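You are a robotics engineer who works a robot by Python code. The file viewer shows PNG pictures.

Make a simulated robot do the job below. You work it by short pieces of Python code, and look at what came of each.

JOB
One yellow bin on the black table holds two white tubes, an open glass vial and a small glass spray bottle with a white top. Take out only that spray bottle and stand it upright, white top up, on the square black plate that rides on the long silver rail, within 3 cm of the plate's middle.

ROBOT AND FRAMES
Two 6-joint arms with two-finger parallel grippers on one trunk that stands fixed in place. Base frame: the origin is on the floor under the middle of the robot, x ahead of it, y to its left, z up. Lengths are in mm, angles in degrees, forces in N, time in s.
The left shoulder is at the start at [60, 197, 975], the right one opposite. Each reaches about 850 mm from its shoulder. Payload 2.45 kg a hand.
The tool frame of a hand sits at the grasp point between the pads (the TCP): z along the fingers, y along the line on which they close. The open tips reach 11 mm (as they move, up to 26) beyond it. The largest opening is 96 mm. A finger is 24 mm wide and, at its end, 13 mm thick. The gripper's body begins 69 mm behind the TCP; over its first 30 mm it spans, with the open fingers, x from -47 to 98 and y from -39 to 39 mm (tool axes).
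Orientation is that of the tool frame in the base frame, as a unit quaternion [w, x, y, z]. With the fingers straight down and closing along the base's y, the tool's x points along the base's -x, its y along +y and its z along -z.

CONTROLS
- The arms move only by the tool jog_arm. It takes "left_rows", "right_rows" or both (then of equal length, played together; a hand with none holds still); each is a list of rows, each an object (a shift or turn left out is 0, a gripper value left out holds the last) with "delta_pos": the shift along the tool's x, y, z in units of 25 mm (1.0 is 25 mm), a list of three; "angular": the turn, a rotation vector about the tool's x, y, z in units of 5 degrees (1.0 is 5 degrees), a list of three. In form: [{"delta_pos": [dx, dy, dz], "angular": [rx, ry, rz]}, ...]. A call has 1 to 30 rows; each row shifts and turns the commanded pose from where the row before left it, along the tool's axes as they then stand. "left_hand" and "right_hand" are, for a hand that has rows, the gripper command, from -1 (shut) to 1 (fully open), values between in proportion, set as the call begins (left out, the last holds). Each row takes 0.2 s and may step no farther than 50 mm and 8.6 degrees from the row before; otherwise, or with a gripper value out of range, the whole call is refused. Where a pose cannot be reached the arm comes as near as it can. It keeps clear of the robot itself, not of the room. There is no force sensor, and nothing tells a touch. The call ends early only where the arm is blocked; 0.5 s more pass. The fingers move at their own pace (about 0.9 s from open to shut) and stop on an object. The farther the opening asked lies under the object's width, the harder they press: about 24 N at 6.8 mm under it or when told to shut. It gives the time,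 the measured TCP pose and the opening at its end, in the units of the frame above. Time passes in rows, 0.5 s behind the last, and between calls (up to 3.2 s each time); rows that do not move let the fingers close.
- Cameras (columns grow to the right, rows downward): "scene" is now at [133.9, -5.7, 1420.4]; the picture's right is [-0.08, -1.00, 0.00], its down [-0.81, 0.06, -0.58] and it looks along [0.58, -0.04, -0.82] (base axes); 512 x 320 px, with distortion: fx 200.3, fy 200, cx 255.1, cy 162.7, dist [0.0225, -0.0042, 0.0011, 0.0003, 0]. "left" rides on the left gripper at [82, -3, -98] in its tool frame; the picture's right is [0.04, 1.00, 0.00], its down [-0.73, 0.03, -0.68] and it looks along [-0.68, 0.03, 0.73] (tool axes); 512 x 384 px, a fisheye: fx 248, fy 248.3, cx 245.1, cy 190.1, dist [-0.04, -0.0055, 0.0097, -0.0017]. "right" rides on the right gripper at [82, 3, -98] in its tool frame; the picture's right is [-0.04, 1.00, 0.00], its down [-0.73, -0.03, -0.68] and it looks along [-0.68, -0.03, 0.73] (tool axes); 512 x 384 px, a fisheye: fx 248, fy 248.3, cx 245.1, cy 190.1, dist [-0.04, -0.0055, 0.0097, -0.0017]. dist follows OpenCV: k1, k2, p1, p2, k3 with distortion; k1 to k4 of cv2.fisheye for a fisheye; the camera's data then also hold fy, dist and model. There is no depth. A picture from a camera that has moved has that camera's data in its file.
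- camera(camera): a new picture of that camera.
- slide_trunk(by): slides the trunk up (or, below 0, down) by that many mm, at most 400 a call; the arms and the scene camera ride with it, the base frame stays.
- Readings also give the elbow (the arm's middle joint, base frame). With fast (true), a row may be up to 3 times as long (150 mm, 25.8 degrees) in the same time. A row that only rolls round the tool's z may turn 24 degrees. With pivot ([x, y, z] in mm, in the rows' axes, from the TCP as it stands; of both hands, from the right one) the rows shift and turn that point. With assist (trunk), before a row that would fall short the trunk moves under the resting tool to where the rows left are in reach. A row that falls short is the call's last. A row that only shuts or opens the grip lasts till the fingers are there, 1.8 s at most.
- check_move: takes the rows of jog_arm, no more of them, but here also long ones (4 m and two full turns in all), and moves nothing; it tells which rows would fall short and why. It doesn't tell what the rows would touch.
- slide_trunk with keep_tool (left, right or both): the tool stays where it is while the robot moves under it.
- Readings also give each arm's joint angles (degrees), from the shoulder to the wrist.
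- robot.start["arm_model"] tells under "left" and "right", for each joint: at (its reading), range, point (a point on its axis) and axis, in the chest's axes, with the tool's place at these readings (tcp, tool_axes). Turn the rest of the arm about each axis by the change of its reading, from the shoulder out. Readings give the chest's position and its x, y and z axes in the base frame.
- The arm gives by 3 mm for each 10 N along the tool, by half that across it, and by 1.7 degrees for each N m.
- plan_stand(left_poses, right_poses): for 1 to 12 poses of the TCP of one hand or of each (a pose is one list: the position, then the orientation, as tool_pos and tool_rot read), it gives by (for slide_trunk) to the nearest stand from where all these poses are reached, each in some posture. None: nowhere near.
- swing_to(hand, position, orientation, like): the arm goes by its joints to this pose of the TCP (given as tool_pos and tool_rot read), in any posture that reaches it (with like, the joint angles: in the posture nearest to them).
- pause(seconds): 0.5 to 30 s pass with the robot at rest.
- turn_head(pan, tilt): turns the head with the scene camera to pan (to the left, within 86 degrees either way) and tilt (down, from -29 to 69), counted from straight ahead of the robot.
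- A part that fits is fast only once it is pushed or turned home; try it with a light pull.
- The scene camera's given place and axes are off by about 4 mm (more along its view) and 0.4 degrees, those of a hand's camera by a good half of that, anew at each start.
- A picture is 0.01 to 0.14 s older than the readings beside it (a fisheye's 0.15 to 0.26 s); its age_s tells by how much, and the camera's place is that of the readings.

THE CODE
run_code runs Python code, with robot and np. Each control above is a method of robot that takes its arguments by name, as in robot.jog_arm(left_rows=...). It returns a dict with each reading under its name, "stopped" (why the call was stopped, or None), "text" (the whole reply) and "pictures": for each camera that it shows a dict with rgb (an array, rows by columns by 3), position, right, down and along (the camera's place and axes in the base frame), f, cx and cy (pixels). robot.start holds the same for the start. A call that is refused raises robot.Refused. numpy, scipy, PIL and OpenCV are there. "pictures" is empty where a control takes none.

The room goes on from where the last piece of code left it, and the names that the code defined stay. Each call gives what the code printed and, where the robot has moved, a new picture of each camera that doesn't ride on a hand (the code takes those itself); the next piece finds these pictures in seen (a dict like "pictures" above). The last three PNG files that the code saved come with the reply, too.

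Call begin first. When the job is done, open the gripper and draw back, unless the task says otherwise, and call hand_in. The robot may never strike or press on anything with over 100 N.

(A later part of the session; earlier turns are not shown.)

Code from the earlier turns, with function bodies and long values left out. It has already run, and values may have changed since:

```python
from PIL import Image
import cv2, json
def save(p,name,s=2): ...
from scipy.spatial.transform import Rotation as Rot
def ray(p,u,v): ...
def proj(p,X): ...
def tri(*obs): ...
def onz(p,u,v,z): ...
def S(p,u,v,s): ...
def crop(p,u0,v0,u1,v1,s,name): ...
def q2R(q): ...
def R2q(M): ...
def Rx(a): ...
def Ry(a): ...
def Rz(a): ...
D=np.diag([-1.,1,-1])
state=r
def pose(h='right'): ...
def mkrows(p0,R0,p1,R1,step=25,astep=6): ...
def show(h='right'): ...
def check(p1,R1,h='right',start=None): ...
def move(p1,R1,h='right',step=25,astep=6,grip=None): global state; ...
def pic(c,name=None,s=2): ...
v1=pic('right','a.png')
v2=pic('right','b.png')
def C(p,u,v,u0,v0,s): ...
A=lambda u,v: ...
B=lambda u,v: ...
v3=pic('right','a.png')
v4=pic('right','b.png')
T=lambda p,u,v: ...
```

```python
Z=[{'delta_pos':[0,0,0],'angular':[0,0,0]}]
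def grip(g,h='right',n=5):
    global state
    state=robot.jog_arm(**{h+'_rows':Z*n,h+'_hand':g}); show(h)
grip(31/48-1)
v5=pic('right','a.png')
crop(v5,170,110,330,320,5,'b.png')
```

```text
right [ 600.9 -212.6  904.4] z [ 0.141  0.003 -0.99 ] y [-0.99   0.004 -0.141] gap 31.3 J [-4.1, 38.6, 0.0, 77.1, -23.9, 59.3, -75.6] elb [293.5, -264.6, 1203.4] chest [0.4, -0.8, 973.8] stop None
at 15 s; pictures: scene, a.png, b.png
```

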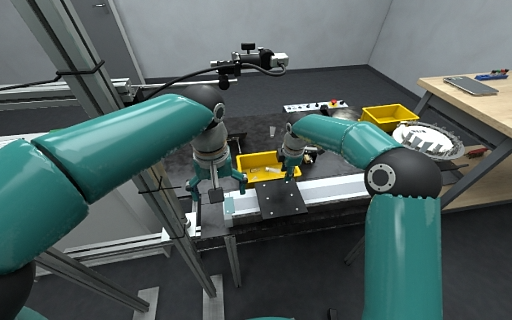

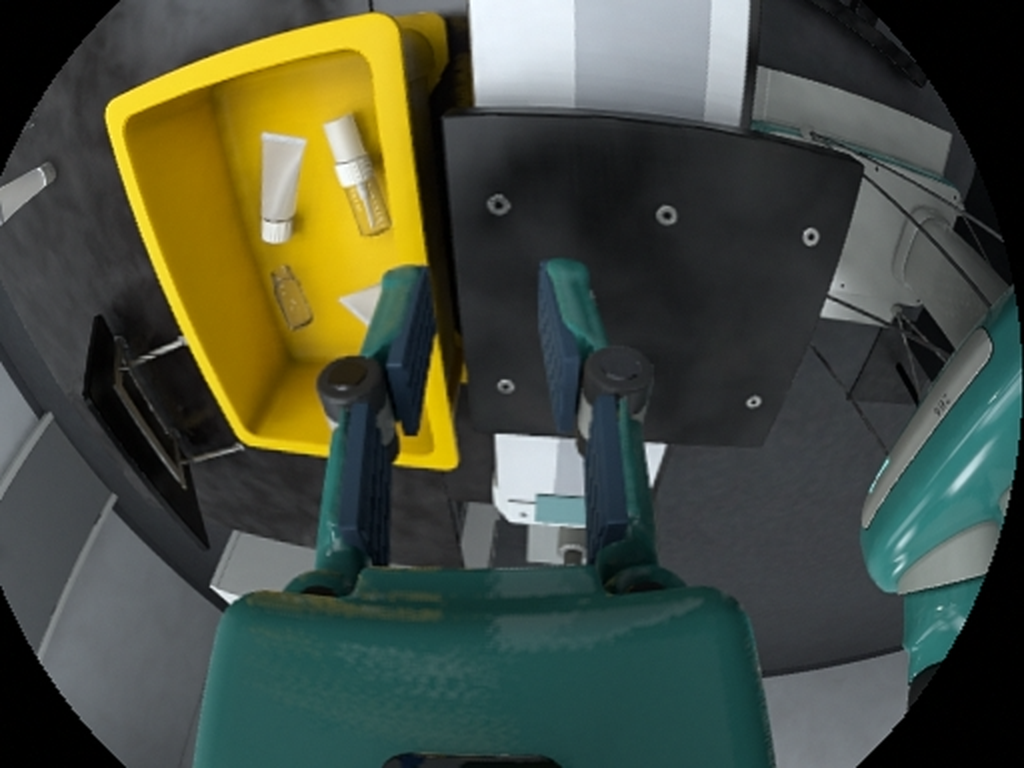

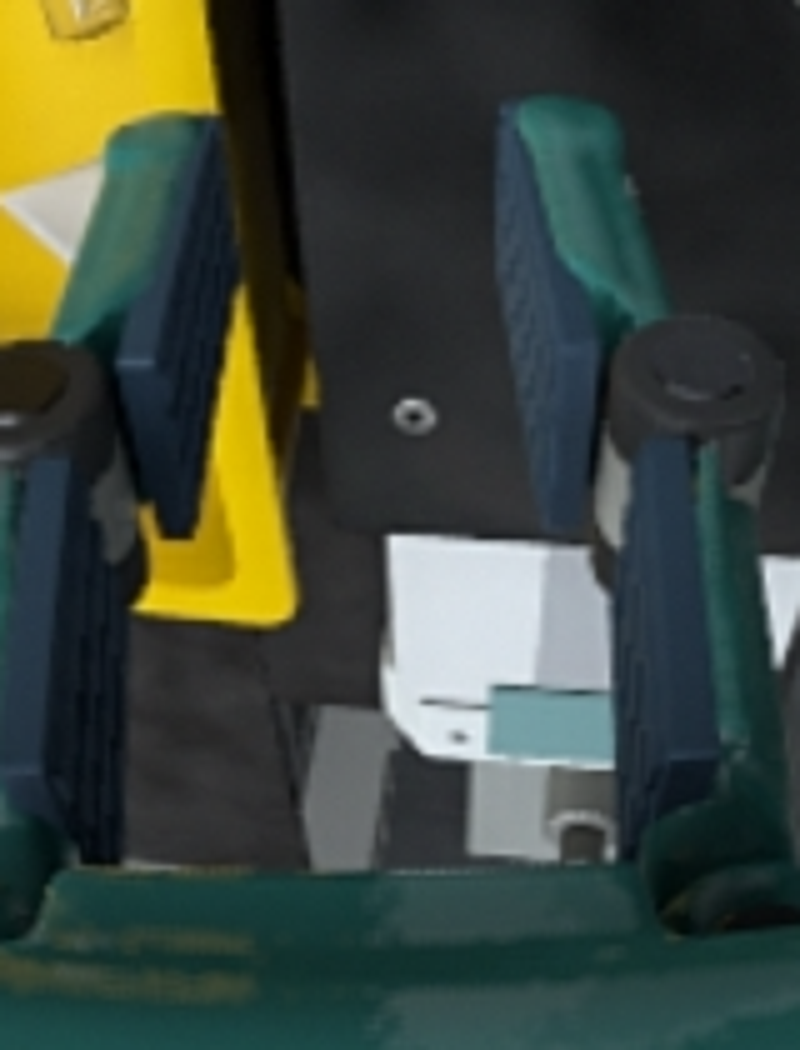

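```python
camT=dict(v5); p,M=pose()
camT['position']=M.T@(v5['position']-p)
for k in ['right','down','along']: camT[k]=M.T@v5[k]
print({k:np.round(camT[k],3) for k in ['position','right','down','along']})
def onax(p,u,v,ax,val):
    o,d=ray(p,u,v);return (o+d*(val-o[ax])/d[ax]).round(1)
for n,(u,v),x in [('tipL in',(428,266),7),('tipR in',(540,262),7),('tipR out',(587,265),7),('padL back',(403,368),12),('padR back',(566,360),12),('knuckR out',(654,372),15),('knuckL out',(317,385),15),('linkR',(657,555),12),('linkL',(316,560),12),('pivot R',(688,585),14),('pivot L',(284,590),14),('body R',(735,600),30),('body L',(232,605),30),('body R',(735,600),40),('body front',(480,567),15)]:
    print(n,onax(*T(camT,u,v),0,x))
am=robot.start['arm_model']
def fk(J,h='right',chest=None):
    m=am[h]; Rr=np.eye(3); t=np.zeros(3); pts=[]
    for i in range(7):
        pt=np.array(m['point'][i]); ax=np.array(m['axis'][i]); pts.append(Rr@pt+t)
        if np.linalg.norm(ax)<.5: continue
        Q=Rot.from_rotvec(ax/np.linalg.norm(ax)*np.radians(J[i]-m['at'][i])).as_matrix()
        t=t+Rr@(pt-Q@pt); Rr=Rr@Q
    c=np.array(state['chest position']) if chest is None else np.array(chest)
    return Rr@np.array(m['tcp'])+t+c, Rr@np.array(m['tool_axes']).T, np.array(pts)+c
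print(fk(state['right_joint angles']))
from scipy.optimize import least_squares
def ik(p,M,J0,h='right',chest=None):
    idx=[0,1,3,4,5,6]; rg=np.array(am[h]['range'])[idx]
    def full(x): J=np.zeros(7);J[idx]=x;return J
    def f(x):
        a,b,_=fk(full(x),h,chest);return np.r_[a-p,200*Rot.from_matrix(b.T@M).as_rotvec()]
    s=least_squares(f,np.clip(np.array(J0)[idx],rg[:,0]+.01,rg[:,1]-.01),bounds=(rg[:,0],rg[:,1]))
    return full(s.x).round(1),round(float(np.linalg.norm(s.fun)),1)
bb=np.array([692,-178,753.]);bt=np.array([705.2,-247,753.]);ax=(bt-bb)/np.linalg.norm(bt-bb)
yaw=np.degrees(np.arctan2(ax[0],-ax[1]));print(yaw)
def Rg(phi,t): return Rz(yaw)@Ry(-phi)@Rx(t)@Rz(90)@D
col=np.array([699,-216,753.])
for t in [0,5,10,15]:
  for phi in [0,3,5,7,9,12]:
    M=Rg(phi,t);p=col-M[:,2]*15
    print(t,phi,M[:,2].round(2),ik(p,M,state['right_joint angles']))
```

```text
{'position': array([ 84.667,   3.269, -98.712]), 'right': array([-0.041,  0.999,  0.001]), 'down': array([-0.734, -0.03 , -0.678]), 'along': array([-0.678, -0.028,  0.735])}
tipL in [  7.  -20.2  40.8]
tipR in [ 7.  15.8 40.7]
tipR out [ 7.  30.7 38.4]
padL back [ 12.  -19.7 -14.8]
padR back [ 12.   17.3 -13.8]
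knuckR out [ 15.   35.7 -22. ]
knuckL out [ 15.  -37.9 -22.9]
linkR [ 12.   27.7 -63.5]
linkL [ 12.  -29.4 -63.5]
pivot R [ 14.   31.3 -70.6]
pivot L [ 14.  -33.2 -70.7]
body R [ 30.   30.8 -80.1]
body L [ 30.  -32.1 -80.3]
body R [ 40.   25.7 -83.5]
body front [ 15.   -1.2 -65.2]
(array([ 599.47911758, -214.4176394 ,  907.65197314]), array([[-5.75797059e-03, -9.89530245e-01,  1.44210746e-01],
       [-9.99982802e-01,  5.88086260e-03,  4.25918108e-04],
       [-1.26954243e-03, -1.44205821e-01, -9.89547088e-01]]), array([[  59.9       , -143.7       ,  826.8       ],
       [  59.82160352, -198.00229102,  975.29917523],
       [ 122.3266347 , -220.63504637, 1050.61145486],
       [ 295.74885349, -264.15313947, 1206.24297353],
       [ 393.15548196, -255.0487962 , 1201.5451375 ],
       [ 567.46964502, -214.4435858 , 1126.92798503],
       [ 577.61729108, -214.39125011, 1057.66737183]]))
10.83007954340704
0 0 [ 0.  0. -1.] (array([   1.1,   82.2,    0. ,   13.2,  -20.2,   82.4, -100. ]), 10.3)
0 3 [ 0.05  0.01 -1.  ] (array([   1.3,   82.1,    0. ,   13.2,  -19.6,   81.2, -100.3]), 2.2)
0 5 [ 0.09  0.02 -1.  ] (array([  1.5,  75.6,   0. ,  27.3, -19.9,  72.5, -97.9]), 0.0)
0 7 [ 0.12  0.02 -0.99] (array([  1.7,  71.4,   0. ,  36.4, -20.2,  65.8, -96.4]), 0.0)
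0 9 [ 0.15  0.03 -0.99] (array([  1.9,  68.5,   0. ,  42.9, -20.6,  60.4, -95.3]), 0.0)
0 12 [ 0.2   0.04 -0.98] (array([  2.2,  65.1,   0. ,  50.5, -21.2,  53.4, -94. ]), 0.0)
5 0 [-0.02  0.09 -1.  ] (array([   2.8,   81.7,    0. ,   13.2,  -15.3,   82.7, -102.2]), 13.5)
5 3 [ 0.03  0.1  -0.99] (array([   3.1,   81.6,    0. ,   13.2,  -14.6,   81.5, -102.8]), 5.5)
5 5 [ 0.07  0.1  -0.99] (array([   3.2,   81.6,    0. ,   13.2,  -14.1,   80.7, -103.3]), 0.2)
5 7 [ 0.1   0.11 -0.99] (array([   3.5,   73.3,    0. ,   31.2,  -14.3,   69.3, -101.3]), 0.0)
5 9 [ 0.14  0.11 -0.98] (array([   3.7,   69.8,    0. ,   38.9,  -14.3,   63.2, -100.7]), 0.0)
5 12 [ 0.19  0.12 -0.97] (array([   4. ,   66. ,    0. ,   47.3,  -14.3,   55.7, -100.3]), 0.0)
10 0 [-0.03  0.17 -0.98] (array([   4.5,   81.3,    0. ,   13.2,  -10.4,   83.1, -104.3]), 17.1)
10 3 [ 0.02  0.18 -0.98] (array([   4.8,   81.2,    0. ,   13.2,   -9.6,   81.9, -105.2]), 9.2)
10 5 [ 0.05  0.19 -0.98] (array([   5. ,   81.2,    0. ,   13.2,   -9.1,   81.1, -105.8]), 4.0)
10 7 [ 0.09  0.19 -0.98] (array([   5.2,   77.1,    0. ,   22. ,   -8.6,   75.4, -105.8]), 0.0)
10 9 [ 0.12  0.2  -0.97] (array([   5.5,   71.9,    0. ,   33.3,   -8.4,   67.4, -105.6]), 0.0)
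10 12 [ 0.17  0.21 -0.96] (array([   5.9,   67.5,    0. ,   43.1,   -7.8,   59.1, -106.1]), 0.0)
15 0 [-0.05  0.25 -0.97] (array([   6.3,   81. ,    0. ,   13.2,   -5.6,   83.6, -106.3]), 20.9)
15 3 [ 0.    0.26 -0.96] (array([   6.6,   81. ,    0. ,   13.2,   -4.8,   82.5, -107.4]), 13.3)
15 5 [ 0.03  0.27 -0.96] (array([   6.8,   81. ,    0. ,   13.2,   -4.2,   81.7, -108.2]), 8.2)
15 7 [ 0.07  0.28 -0.96] (array([   7. ,   81. ,    0. ,   13.2,   -3.5,   80.9, -109.1]), 3.2)
15 9 [ 0.1   0.28 -0.95] (array([   7.3,   76. ,    0. ,   24. ,   -2.9,   73.9, -109.6]), 0.0)
15 12 [ 0.15  0.29 -0.94] (array([   7.7,   69.9,    0. ,   37.5,   -1.9,   63.8, -110.9]), 0.0)
at 15 s; pictures: none, as the robot has not moved
```

```python
Mg=Rg(7,5)
pg=col-Mg[:,2]*16
print(pg)
hov=pg+np.array([-8,-15,105])
check(hov,Mg)
move(hov,Mg,step=20)
v6=pic('right','a.png')
crop(v6,170,30,340,230,5,'b.png')
print(v6['position'],pose()[1].T@(v6['position']-pose()[0]))
```

```text
[ 697.35412949 -217.73464213  768.82030742]
every row is in reach
right [ 688.1 -233.1  876.2] z [ 0.103  0.107 -0.989] y [-0.974 -0.19  -0.122] gap 31.3 J [1.4, 65.4, 0.0, 26.5, -13.8, 82.0, -102.7] elb [379.5, -242.9, 1071.9] chest [0.2, -0.8, 973.9] stop None
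[ 693.4 -325.7  964.3] [ 84.01434584   1.67443137 -96.45333573]
at 17 s; pictures: scene, a.png, b.png
```

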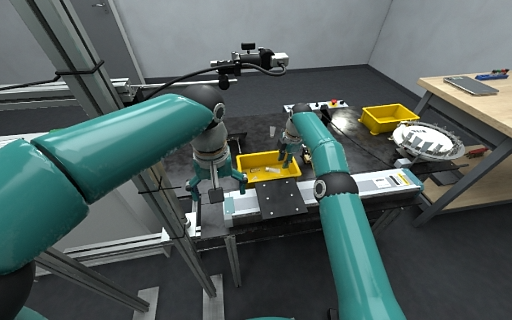

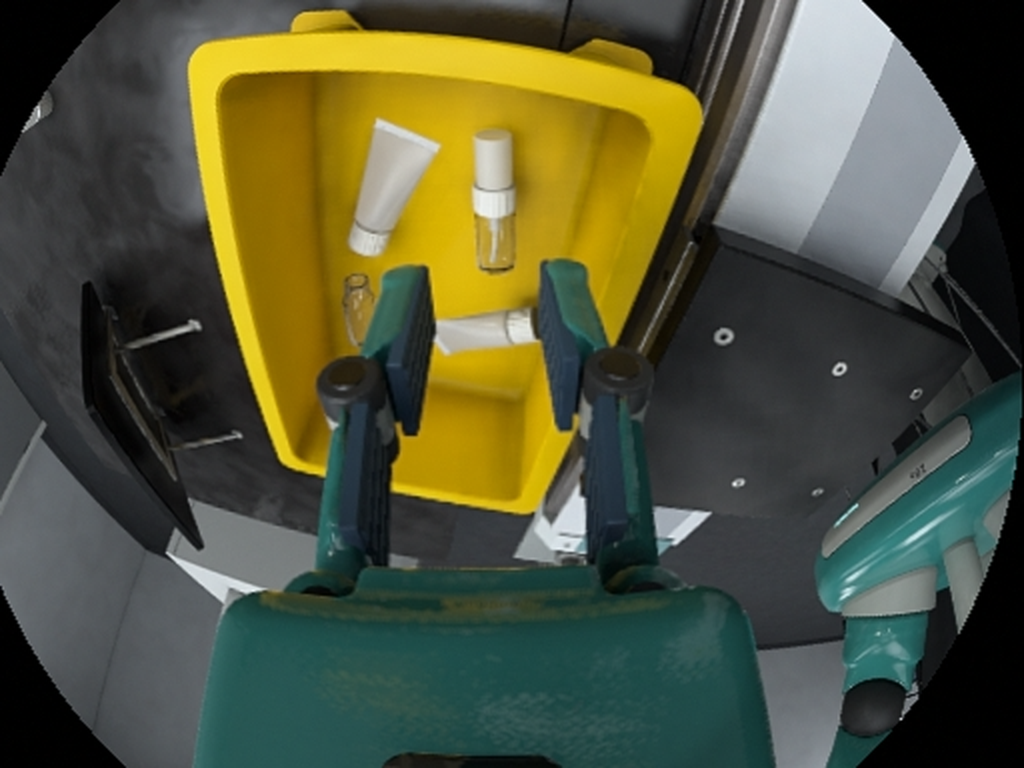

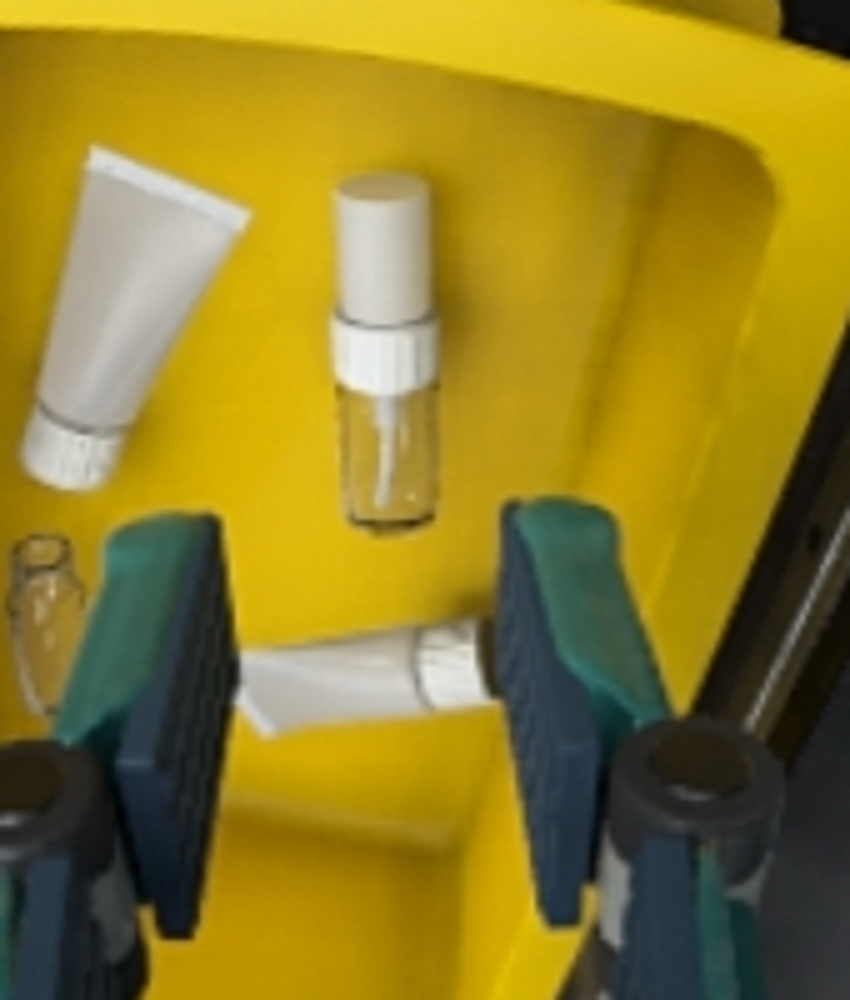

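```python
F=lambda u,v:C(v6,u,v,170,30,5)
obs={
's_fr':[T(v1,753,250),T(v2,838,20),T(v3,818,376),T(v4,497,205),T(v5,498,204),T(v6,723,336)],
's_mr':[T(v1,886,289),T(v3,926,409),T(v4,665,216),T(v5,666,215),T(v6,839,369)],
's_nr':[T(v1,985,326),T(v3,1005,436),T(v4,811,238),T(v5,811,236),T(v6,915,393)],
's_fl':[T(v2,785,288),T(v4,504,386),T(v5,505,386)],
's_ml':[T(v1,813,442),T(v2,924,331),T(v3,841,525),T(v4,634,396),T(v6,738,482)],
's_nl':[T(v1,902,462),T(v3,916,540),T(v5,753,402),T(v6,817,492)],
't2a':[A(345,714),B(331,535),T(v3,569,367),T(v4,340,299)],
't2b':[A(424,820),B(436,686),T(v3,591,397),T(v4,373,329),F(270,736)],
't1a':[A(187,157),T(v3,531,184),T(v4,264,133),F(92,146)],
't1b':[A(345,210),T(v3,585,208),T(v4,307,139),F(252,212)],
'top':[A(464,170),T(v3,629,201),T(v4,340,120),F(383,188)],
'dip':[A(517,517),B(546,247),T(v3,638,311),F(381,503)],
'col':[A(493,340),T(v3,632,259),T(v4,355,172),F(385,352)],
}
def adj(p,m,e):
    # m: mount error (camera axes), e: reading noise (base axes)
    Rc=np.stack([p['right'],p['down'],p['along']],1)
    Rn=Rot.from_rotvec(np.radians(e[3:])).as_matrix()@Rc@Rot.from_rotvec(np.radians(m[3:])).as_matrix()
    q=dict(p); q['position']=p['position']+Rc@m[:3]+e[:3]; q['right'],q['down'],q['along']=Rn.T
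    return q
def bundle(obs,views):
    names=list(obs); vid={id(v):i for i,v in enumerate(views)}
    X0=np.array([tri(*obs[n])[0] for n in names])
    def un(x): return x[:6],x[6:6+6*len(views)].reshape(-1,6),x[6+6*len(views):].reshape(-1,3)
    def f(x):
        m,e,X=un(x); cams=[adj(v,m,e[i]) for i,v in enumerate(views)]
        res=[m[:3]/2,m[3:]/.25,(e[:,:3]/1.1).ravel(),(e[:,3:]/.2).ravel()]
        for n,Xi in zip(names,X):
            for p,u,v in obs[n]: res.append((proj(cams[vid[id(p)]],Xi)[0]-[u,v])/.5)
        return np.concatenate(res)
    s=least_squares(f,np.r_[np.zeros(6+6*len(views)),X0.ravel()],loss='soft_l1')
    m,e,X=un(s.x); print('mount',m.round(2),'rms',np.sqrt(np.mean(s.fun**2)).round(2)); print(e.round(1))
    for n,Xi in zip(names,X): print(n,Xi.round(1))
    return m,[adj(v,m,e[i]) for i,v in enumerate(views)],dict(zip(names,X))
views=[v1,v2,v3,v4,v5,v6]
mnt,cams,XX=bundle(obs,views)
c6=cams[5]
F6=lambda u,v:C(c6,u,v,170,30,5)
for z in [740,745]:
    print('wall foot',onz(*F6(650,160),z),onz(*F6(585,440),z))
print('rim in',onz(*F6(750,300),818),onz(*F6(655,580),818))
zb=XX['top'][2]
print('collar edges',onz(*F6(331,340),zb),onz(*F6(439,340),zb))
print('glass edges',onz(*F6(342,480),zb),onz(*F6(437,480),zb))
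print('cap edges',onz(*F6(335,250),zb),onz(*F6(432,250),zb))
print('bottom',onz(*F6(391,515),zb))
```

```text
mount [ 0.77 -0.24  0.55 -0.12 -0.06  0.04] rms 0.59
[[-0.2  0.2 -2.  -0.   0.   0.1]
 [ 0.5 -0.3 -0.2  0.   0.   0.1]
 [ 1.   1.   0.7  0.1 -0.  -0.1]
 [-0.9 -0.7  0.6 -0.1 -0.3  0. ]
 [ 0.   0.4 -0.1 -0.  -0.   0. ]
 [-0.3 -0.4  0.2  0.   0.2 -0.1]]
s_fr [ 607.2 -227.   834.1]
s_mr [ 546.1 -226.9  834.1]
s_nr [ 483.6 -226.5  832.9]
s_fl [ 607.3 -137.6  835.1]
s_ml [ 546.3 -137.5  834.9]
s_nl [ 484.8 -136.8  834.4]
t2a [ 729.2 -127.   752. ]
t2b [712.3 -97.9 745.9]
t1a [ 760.  -246.3  744.6]
t1b [ 727.4 -238.4  749.9]
top [ 704.4 -247.6  750.8]
dip [ 693.7 -180.5  753.4]
col [ 698.6 -216.1  754.9]
wall foot [ 658.  -260.9  740. ] [ 655.1 -197.1  740. ]
wall foot [ 658.7 -262.4  745. ] [ 655.9 -200.   745. ]
rim in [ 652.8 -268.5  818. ] [ 652.1 -221.4  818. ]
collar edges [ 709.3 -214.3  750.8] [ 689.1 -218.6  750.8]
glass edges [ 702.8 -182.2  750.8] [ 683.7 -186.6  750.8]
cap edges [ 711.1 -233.6  750.8] [ 693.6 -237.1  750.8]
bottom [ 691.6 -175.7  750.8]
at 17 s; pictures: none, as the robot has not moved
```

```python
grip(28/48-1,n=3)
col=np.array([699.2,-216.4,752.])
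pg=col-Mg[:,2]*19.5
print(pg)
move(pg+[2,0,62],Mg,step=15)
v7=pic('right','a.png')
c7=adj(v7,mnt,np.zeros(6))
def overlay(p,c,pts,box,s,name):
    im=np.array(Image.fromarray(p['rgb']).crop(box).resize(((box[2]-box[0])*s,(box[3]-box[1])*s),Image.BICUBIC))
    for u,v in proj(c,pts):
        cv2.drawMarker(im,(int((u-box[0]+.5)*s),int((v-box[1]+.5)*s)),(255,0,0),cv2.MARKER_CROSS,12,1)
    Image.fromarray(im).save(name)
p,M=pose()
overlay(v7,c7,[col,XX['top'],XX['dip'],XX['t1b'],XX['t1a']]+[p+M@np.array([x,y,26]) for x in (12,-12) for y in (14,-14)],(160,20,340,220),5,'b.png')
```

```text
right [ 690.4 -233.   873.9] z [ 0.103  0.107 -0.989] y [-0.974 -0.19  -0.122] gap 28.0 J [1.3, 65.6, 0.0, 25.8, -13.9, 82.3, -102.7] elb [382.4, -240.2, 1074.6] chest [0.5, -0.8, 973.8] stop None
[ 697.19409532 -218.5140951   771.28099967]
right [ 697.8 -218.9  834.3] z [ 0.105  0.105 -0.989] y [-0.975 -0.183 -0.123] gap 28.0 J [1.4, 70.7, 0.0, 23.8, -14.0, 79.4, -101.5] elb [393.0, -230.7, 1044.5] chest [0.6, -0.8, 973.8] stop None
at 19 s; pictures: scene, a.png, b.png
```

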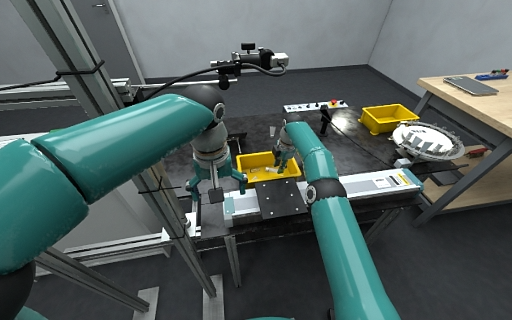

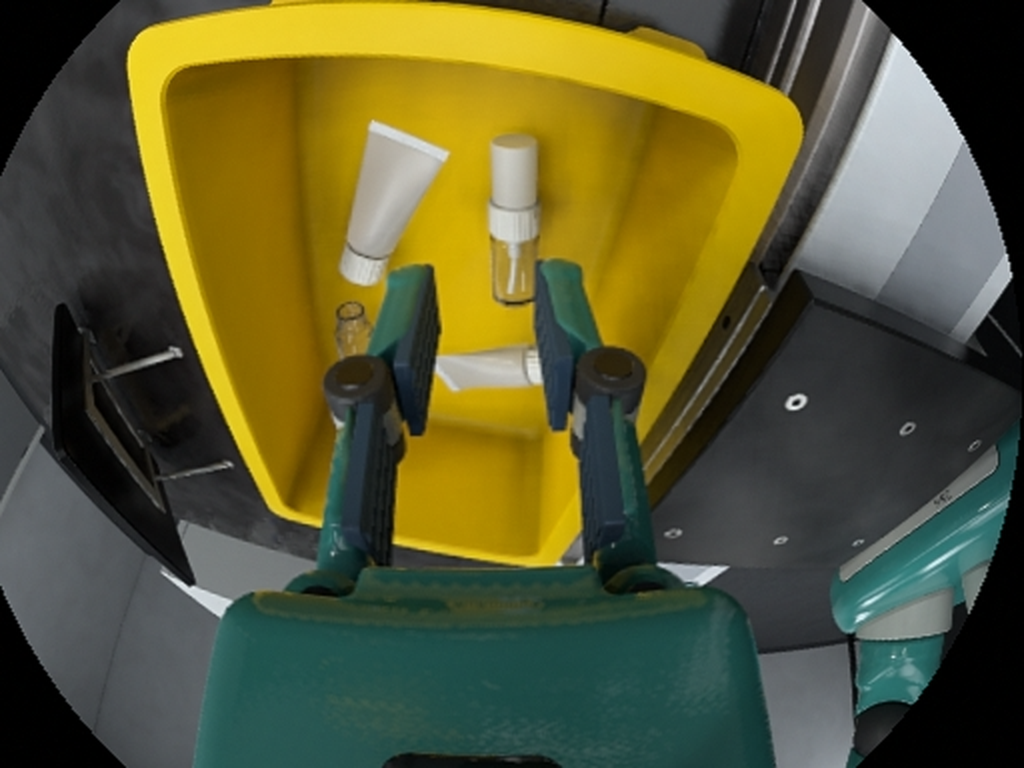

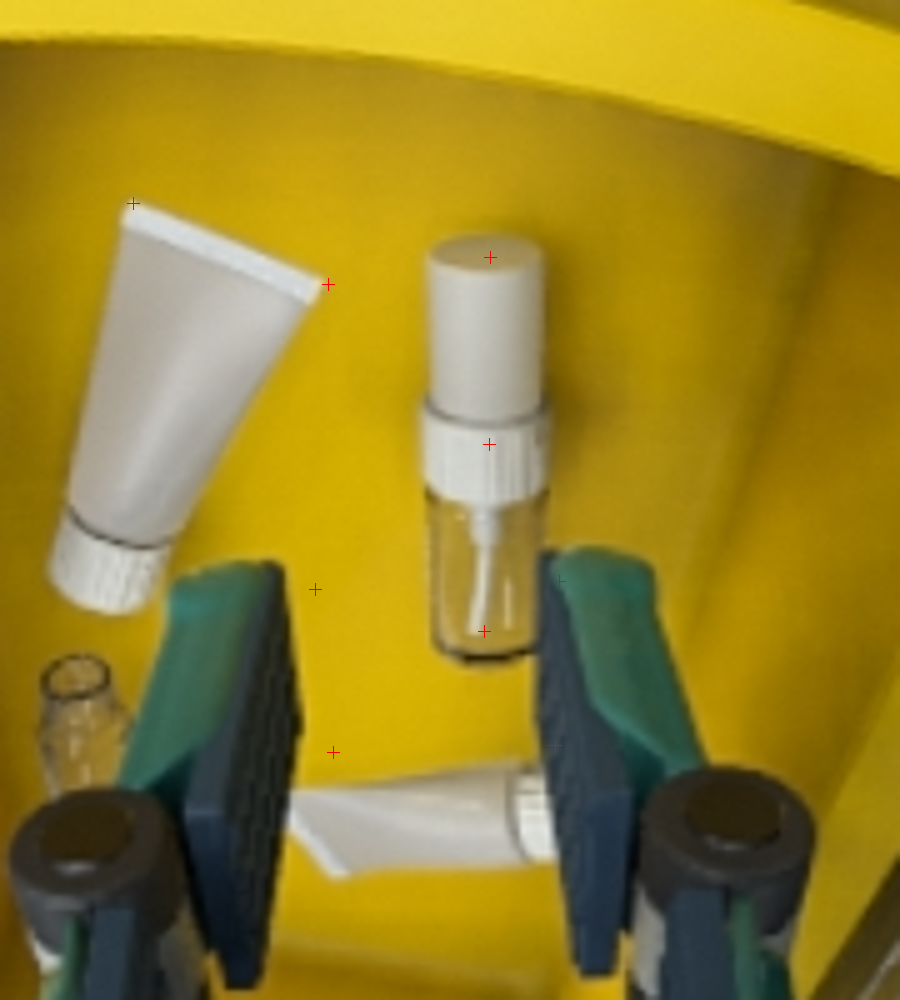

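```python
def rel(d,h='right',step=10,extra=0):
    global state
    p,M=pose(h); rows=mkrows(p,M,p+np.array(d,float),M,step)+Z*extra
    state=robot.jog_arm(**{h+'_rows':rows}); show(h)
camN=dict(v5); camN['position']=np.array([82,3,-98.])
a_=np.array([-0.678,-0.028,0.7345]);a_/=np.linalg.norm(a_); r_=np.array([-0.040,0.9992,0.001]); r_-=a_*(r_@a_); r_/=np.linalg.norm(r_)
camN['along'],camN['right'],camN['down']=a_,r_,np.cross(a_,r_)
camA=adj(camN,mnt,np.zeros(6))
G=lambda p,u,v:C(p,u,v,160,20,5)
print('tips',onax(*G(camA,282,565),0,12),onax(*G(camA,540,552),0,12))
print('tips-',onax(*G(camA,302,722),0,-12),onax(*G(camA,535,712),0,-12))
print('pad back',onax(*G(camA,222,815),0,12),onax(*G(camA,607,795),0,12))
rel([1,0,-32],extra=1)
v8=pic('right','a.png'); c8=adj(v8,mnt,np.zeros(6))
overlay(v8,c8,[col,XX['top'],XX['dip'],XX['t1b'],XX['t1a']],(160,20,340,220),5,'b.png')
```

```text
tips [ 12.  -16.1  27.3] [12.  13.7 28.1]
tips- [-12.  -16.3  28.9] [-12.   13.4  29.4]
pad back [ 12.  -17.2 -16.6] [ 12.   16.4 -15.5]
right [ 699.8 -218.5  802.6] z [ 0.105  0.105 -0.989] y [-0.975 -0.183 -0.123] gap 28.0 J [2.4, 71.9, 0.0, 27.0, -14.2, 74.8, -101.4] elb [390.1, -230.9, 1036.3] chest [0.6, -0.9, 973.8] stop None
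at 20 s; pictures: scene, a.png, b.png
```

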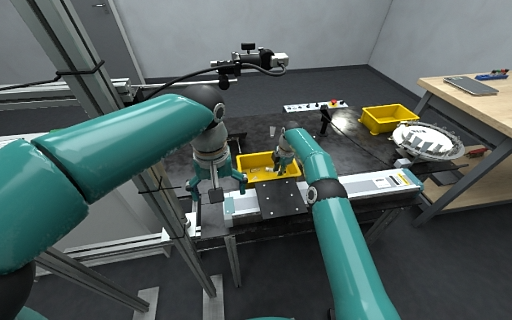

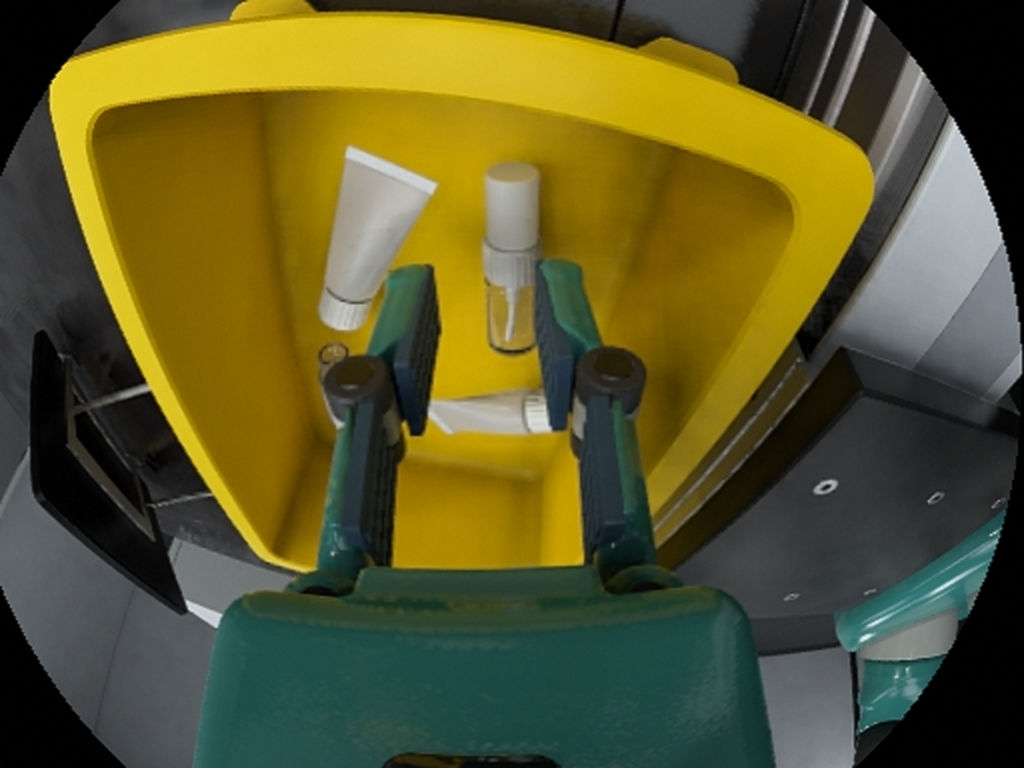

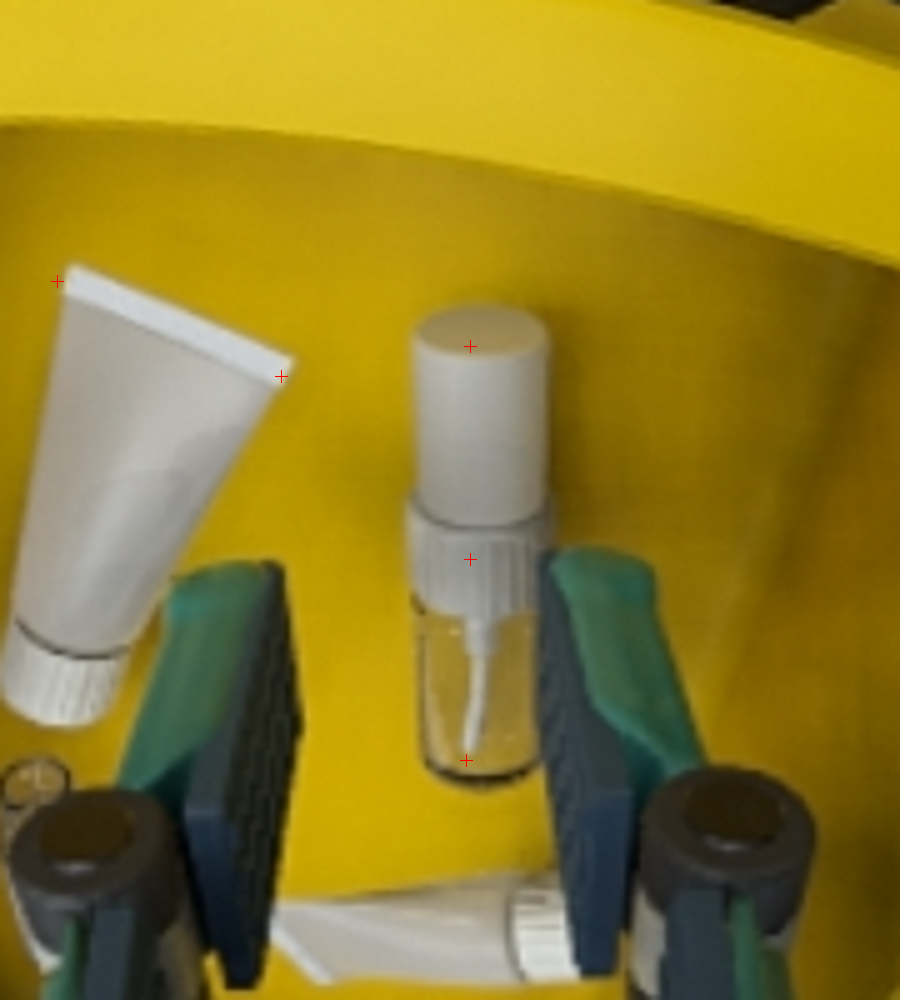

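```python
def pnp(v,pairs):
    def f(e):
        c=adj(v,mnt,e)
        return np.concatenate([e[:3]/2,e[3:]/.2]+[(proj(c,X)[0]-[o[1],o[2]])/.5 for X,o in pairs])
    s=least_squares(f,np.zeros(6)); print('e',s.x.round(2),'rms',np.sqrt(np.mean(s.fun**2)).round(2)); return adj(v,mnt,s.x)
def toolof(c):
    Rc=np.stack([c['right'],c['down'],c['along']],1); Ra=np.stack([camA['right'],camA['down'],camA['along']],1)
    M=Rc@Ra.T; return c['position']-M@camA['position'],M
c8=pnp(v8,[(XX['t1a'],G(v8,70,263)),(XX['t1b'],G(v8,296,360)),(XX['top'],G(v8,482,331)),(XX['dip'],G(v8,471,748)),(XX['s_fr'],T(v8,825,487)),(XX['s_mr'],T(v8,935,497)),(XX['s_ml'],T(v8,791,596))])
p8,M8=toolof(c8); print(p8, M8.T@(col-p8))
want=np.array([0,-1.2+1.0,20.5])
d=col-M8@want-p8; print('shift',d)
for n,q in dict(knuck1=(15,35,-22),knuck2=(-15,35,-22),link=(-14,32,-65),body=(-47,39,-69),body2=(47,39,-69),tipn=(12,14,27),tipf=(12,-29,25)).items(): print(n,(p8+d+M8@np.array(q)).round(1))
```

```text
e [1.62 0.43 3.12 0.13 0.19 0.23] rms 0.99
[ 700.98582544 -220.76511397  805.13132295] [-0.06103216  7.15362225 52.86076864]
shift [ -3.99833173   2.14289421 -32.87084608]
knuck1 [ 663.6 -242.1  788.6]
knuck2 [ 657.7 -212.8  791.2]
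link [ 656.6 -217.8  834. ]
body [ 642.9 -187.3  840. ]
body2 [ 661.4 -279.1  831.9]
tipn [ 688.3 -230.1  742.9]
tipf [ 730.1 -222.3  749.9]
at 20 s; pictures: none, as the robot has not moved
```

```python
rel([-3.7,2,-8],step=8)
rel([0,0,-16],step=6,extra=1)
v9=pic('right','a.png'); c9=adj(v9,mnt,np.zeros(6))
overlay(v9,c9,[col,XX['top'],XX['dip'],XX['t1b'],XX['t1a']],(160,20,340,220),5,'b.png')
```

```text
right [ 694.8 -217.5  794.2] z [ 0.105  0.105 -0.989] y [-0.975 -0.183 -0.123] gap 28.0 J [2.5, 69.6, 0.0, 33.5, -14.5, 70.8, -100.3] elb [384.8, -237.4, 1048.8] chest [0.5, -0.8, 973.8] stop None
right [ 696.  -217.1  778. ] z [ 0.105  0.105 -0.989] y [-0.975 -0.183 -0.123] gap 28.0 J [3.0, 70.9, 0.0, 33.7, -14.6, 69.2, -100.5] elb [388.6, -236.0, 1040.0] chest [0.5, -0.8, 973.8] stop None
at 21 s; pictures: scene, a.png, b.png
```

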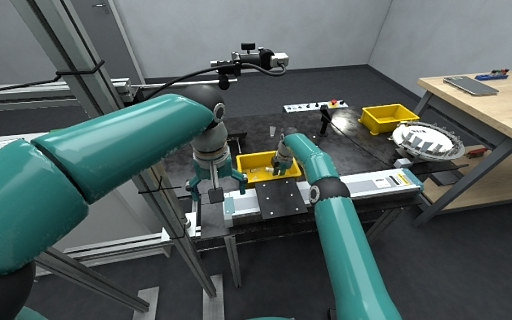

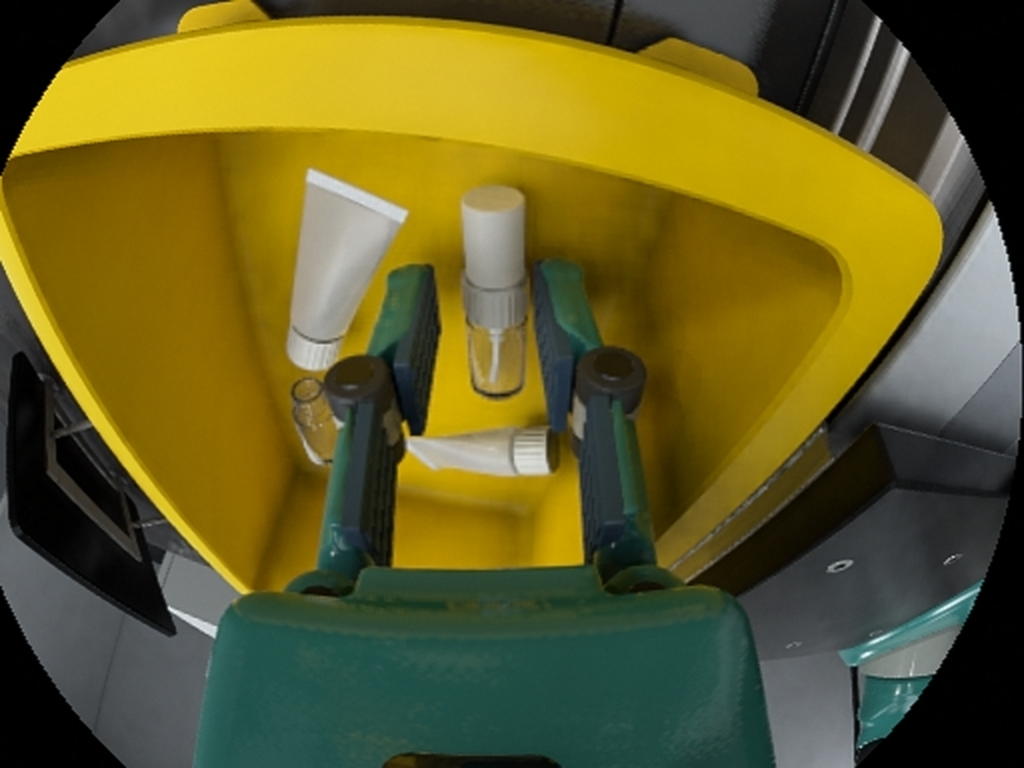

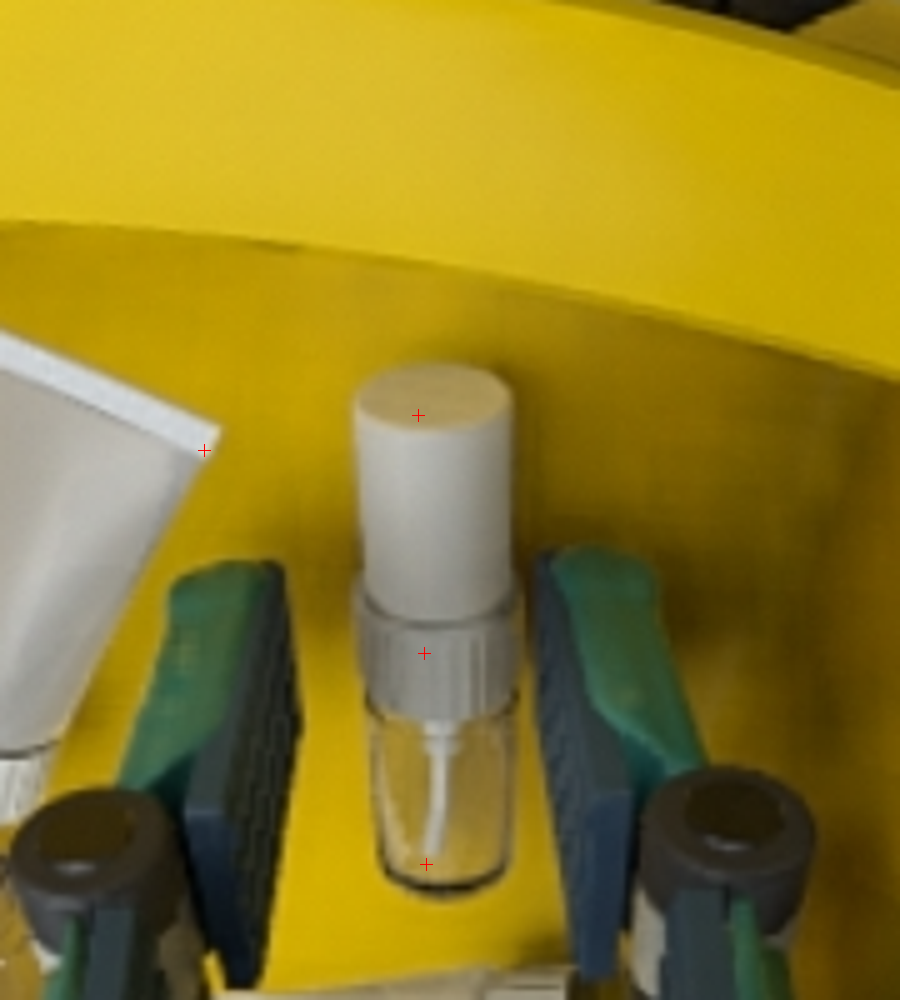

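```python
c9=pnp(v9,[(XX['t1a'],T(v9,310,168)),(XX['t1b'],G(v9,223,428)),(XX['top'],G(v9,434,397)),(XX['dip'],G(v9,434,852)),(XX['s_fr'],T(v9,839,566)),(XX['s_mr'],T(v9,952,559))])
p9,M9=toolof(c9); print(p9, M9.T@(col-p9))
rel([-0.7,0,-7.5],step=4,extra=1)
v10=pic('right','a.png'); c10=adj(v10,mnt,np.zeros(6))
overlay(v10,c10,[col,XX['top'],XX['dip'],XX['t1b'],XX['t1a']],(160,20,340,220),5,'b.png')
```

```text
e [ 1.52  0.88  3.29 -0.07  0.01  0.31] rms 1.01
[ 697.38523644 -218.75144197  780.9481947 ] [ 0.44620607  1.26497404 29.07077351]
right [ 693.9 -217.3  772.8] z [ 0.105  0.102 -0.989] y [-0.975 -0.183 -0.122] gap 28.0 J [3.1, 71.1, 0.0, 34.5, -14.7, 68.0, -100.4] elb [388.1, -240.6, 1038.7] chest [0.0, -0.7, 973.9] stop None
at 22 s; pictures: scene, a.png, b.png
```

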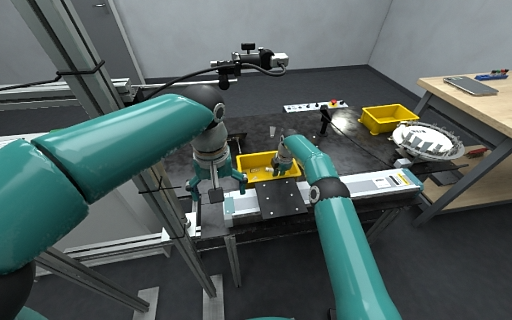

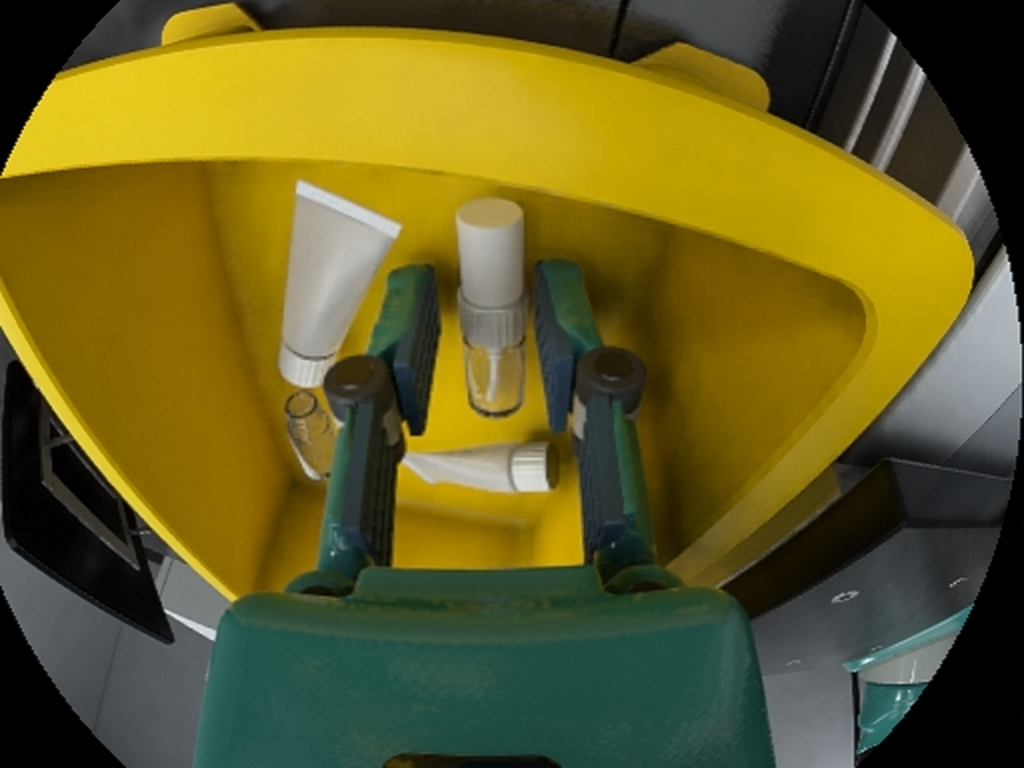

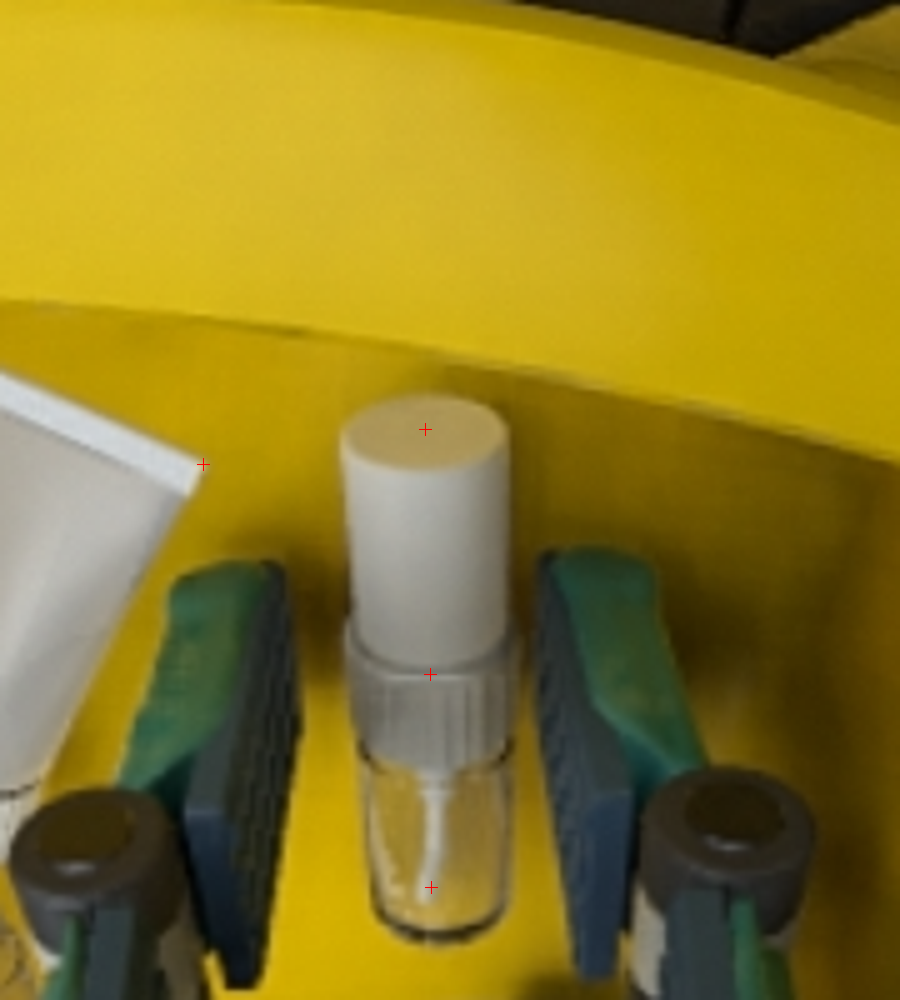

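```python
rel([-0.5,0,-1],step=4)
grip(21/48-1,n=3)
grip(-1,n=4)
v11=pic('right','a.png')
crop(v11,160,20,340,220,5,'b.png')
```

```text
right [ 693.5 -217.8  774.1] z [ 0.103  0.103 -0.989] y [-0.976 -0.183 -0.121] gap 28.0 J [3.1, 70.7, 0.0, 35.3, -14.8, 67.7, -100.2] elb [388.1, -239.3, 1041.4] chest [0.1, -0.7, 973.8] stop None
right [ 693.8 -217.4  774.2] z [ 0.109  0.104 -0.989] y [-0.975 -0.183 -0.127] gap 21.3 J [3.1, 70.6, 0.0, 35.5, -14.8, 67.4, -100.2] elb [386.4, -241.2, 1042.7] chest [0.0, -0.8, 973.8] stop None
right [ 693.1 -217.5  774. ] z [ 0.106  0.104 -0.989] y [-0.976 -0.18  -0.124] gap 19.6 J [3.1, 70.4, 0.0, 36.0, -14.9, 67.2, -100.0] elb [387.8, -238.8, 1045.6] chest [-0.1, -0.7, 973.8] stop None
at 25 s; pictures: scene, a.png, b.png
```

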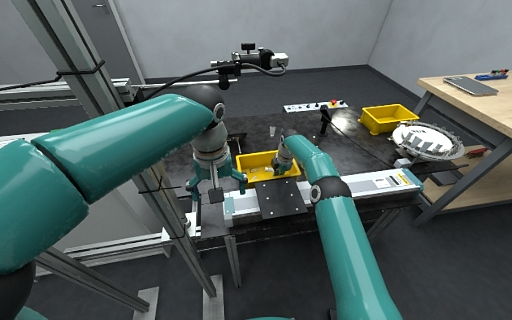

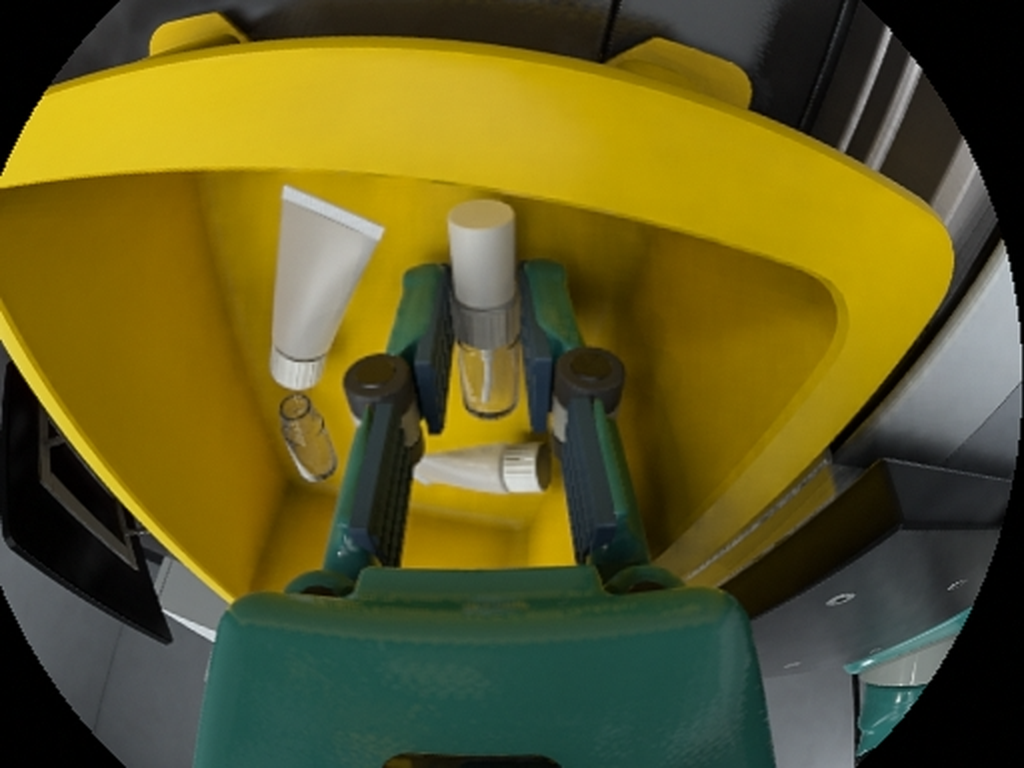

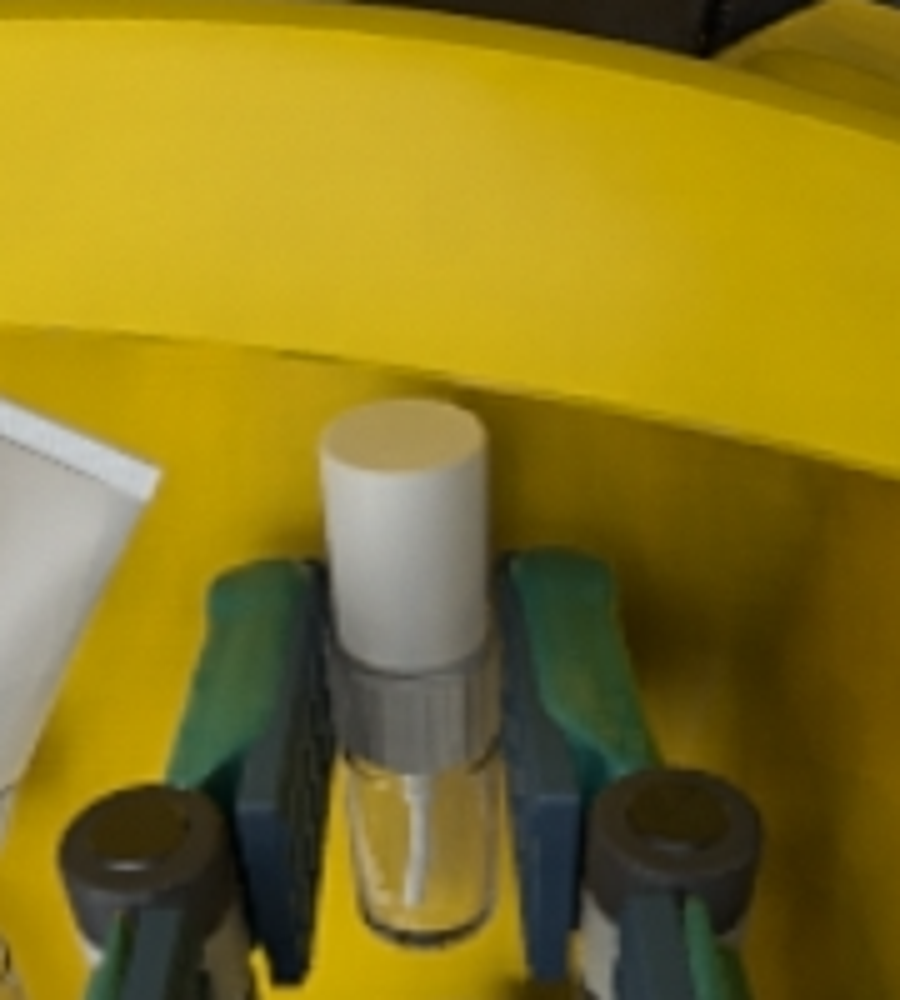

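```python
rel([1.5,0,20],step=5,extra=1)
v12=pic('right')
crop(v12,160,20,340,220,5,'a.png')
rel([-2,0,100],step=15,extra=1)
v13=pic('right','b.png')
crop(v13,200,80,290,220,7,'c.png')
```

```text
right [ 696.6 -216.6  791.1] z [ 0.105  0.105 -0.989] y [-0.975 -0.183 -0.123] gap 19.6 J [2.5, 70.2, 0.0, 33.2, -14.6, 70.2, -100.3] elb [385.0, -240.9, 1044.5] chest [0.5, -0.8, 973.8] stop None
right [ 692.5 -216.2  884.1] z [ 0.105  0.105 -0.989] y [-0.975 -0.183 -0.123] gap 19.6 J [-0.5, 72.0, 0.0, 11.5, -14.0, 90.3, -102.3] elb [388.9, -215.8, 1040.5] chest [0.7, -0.9, 973.8] stop None
at 28 s; pictures: scene, a.png, b.png, c.png
```

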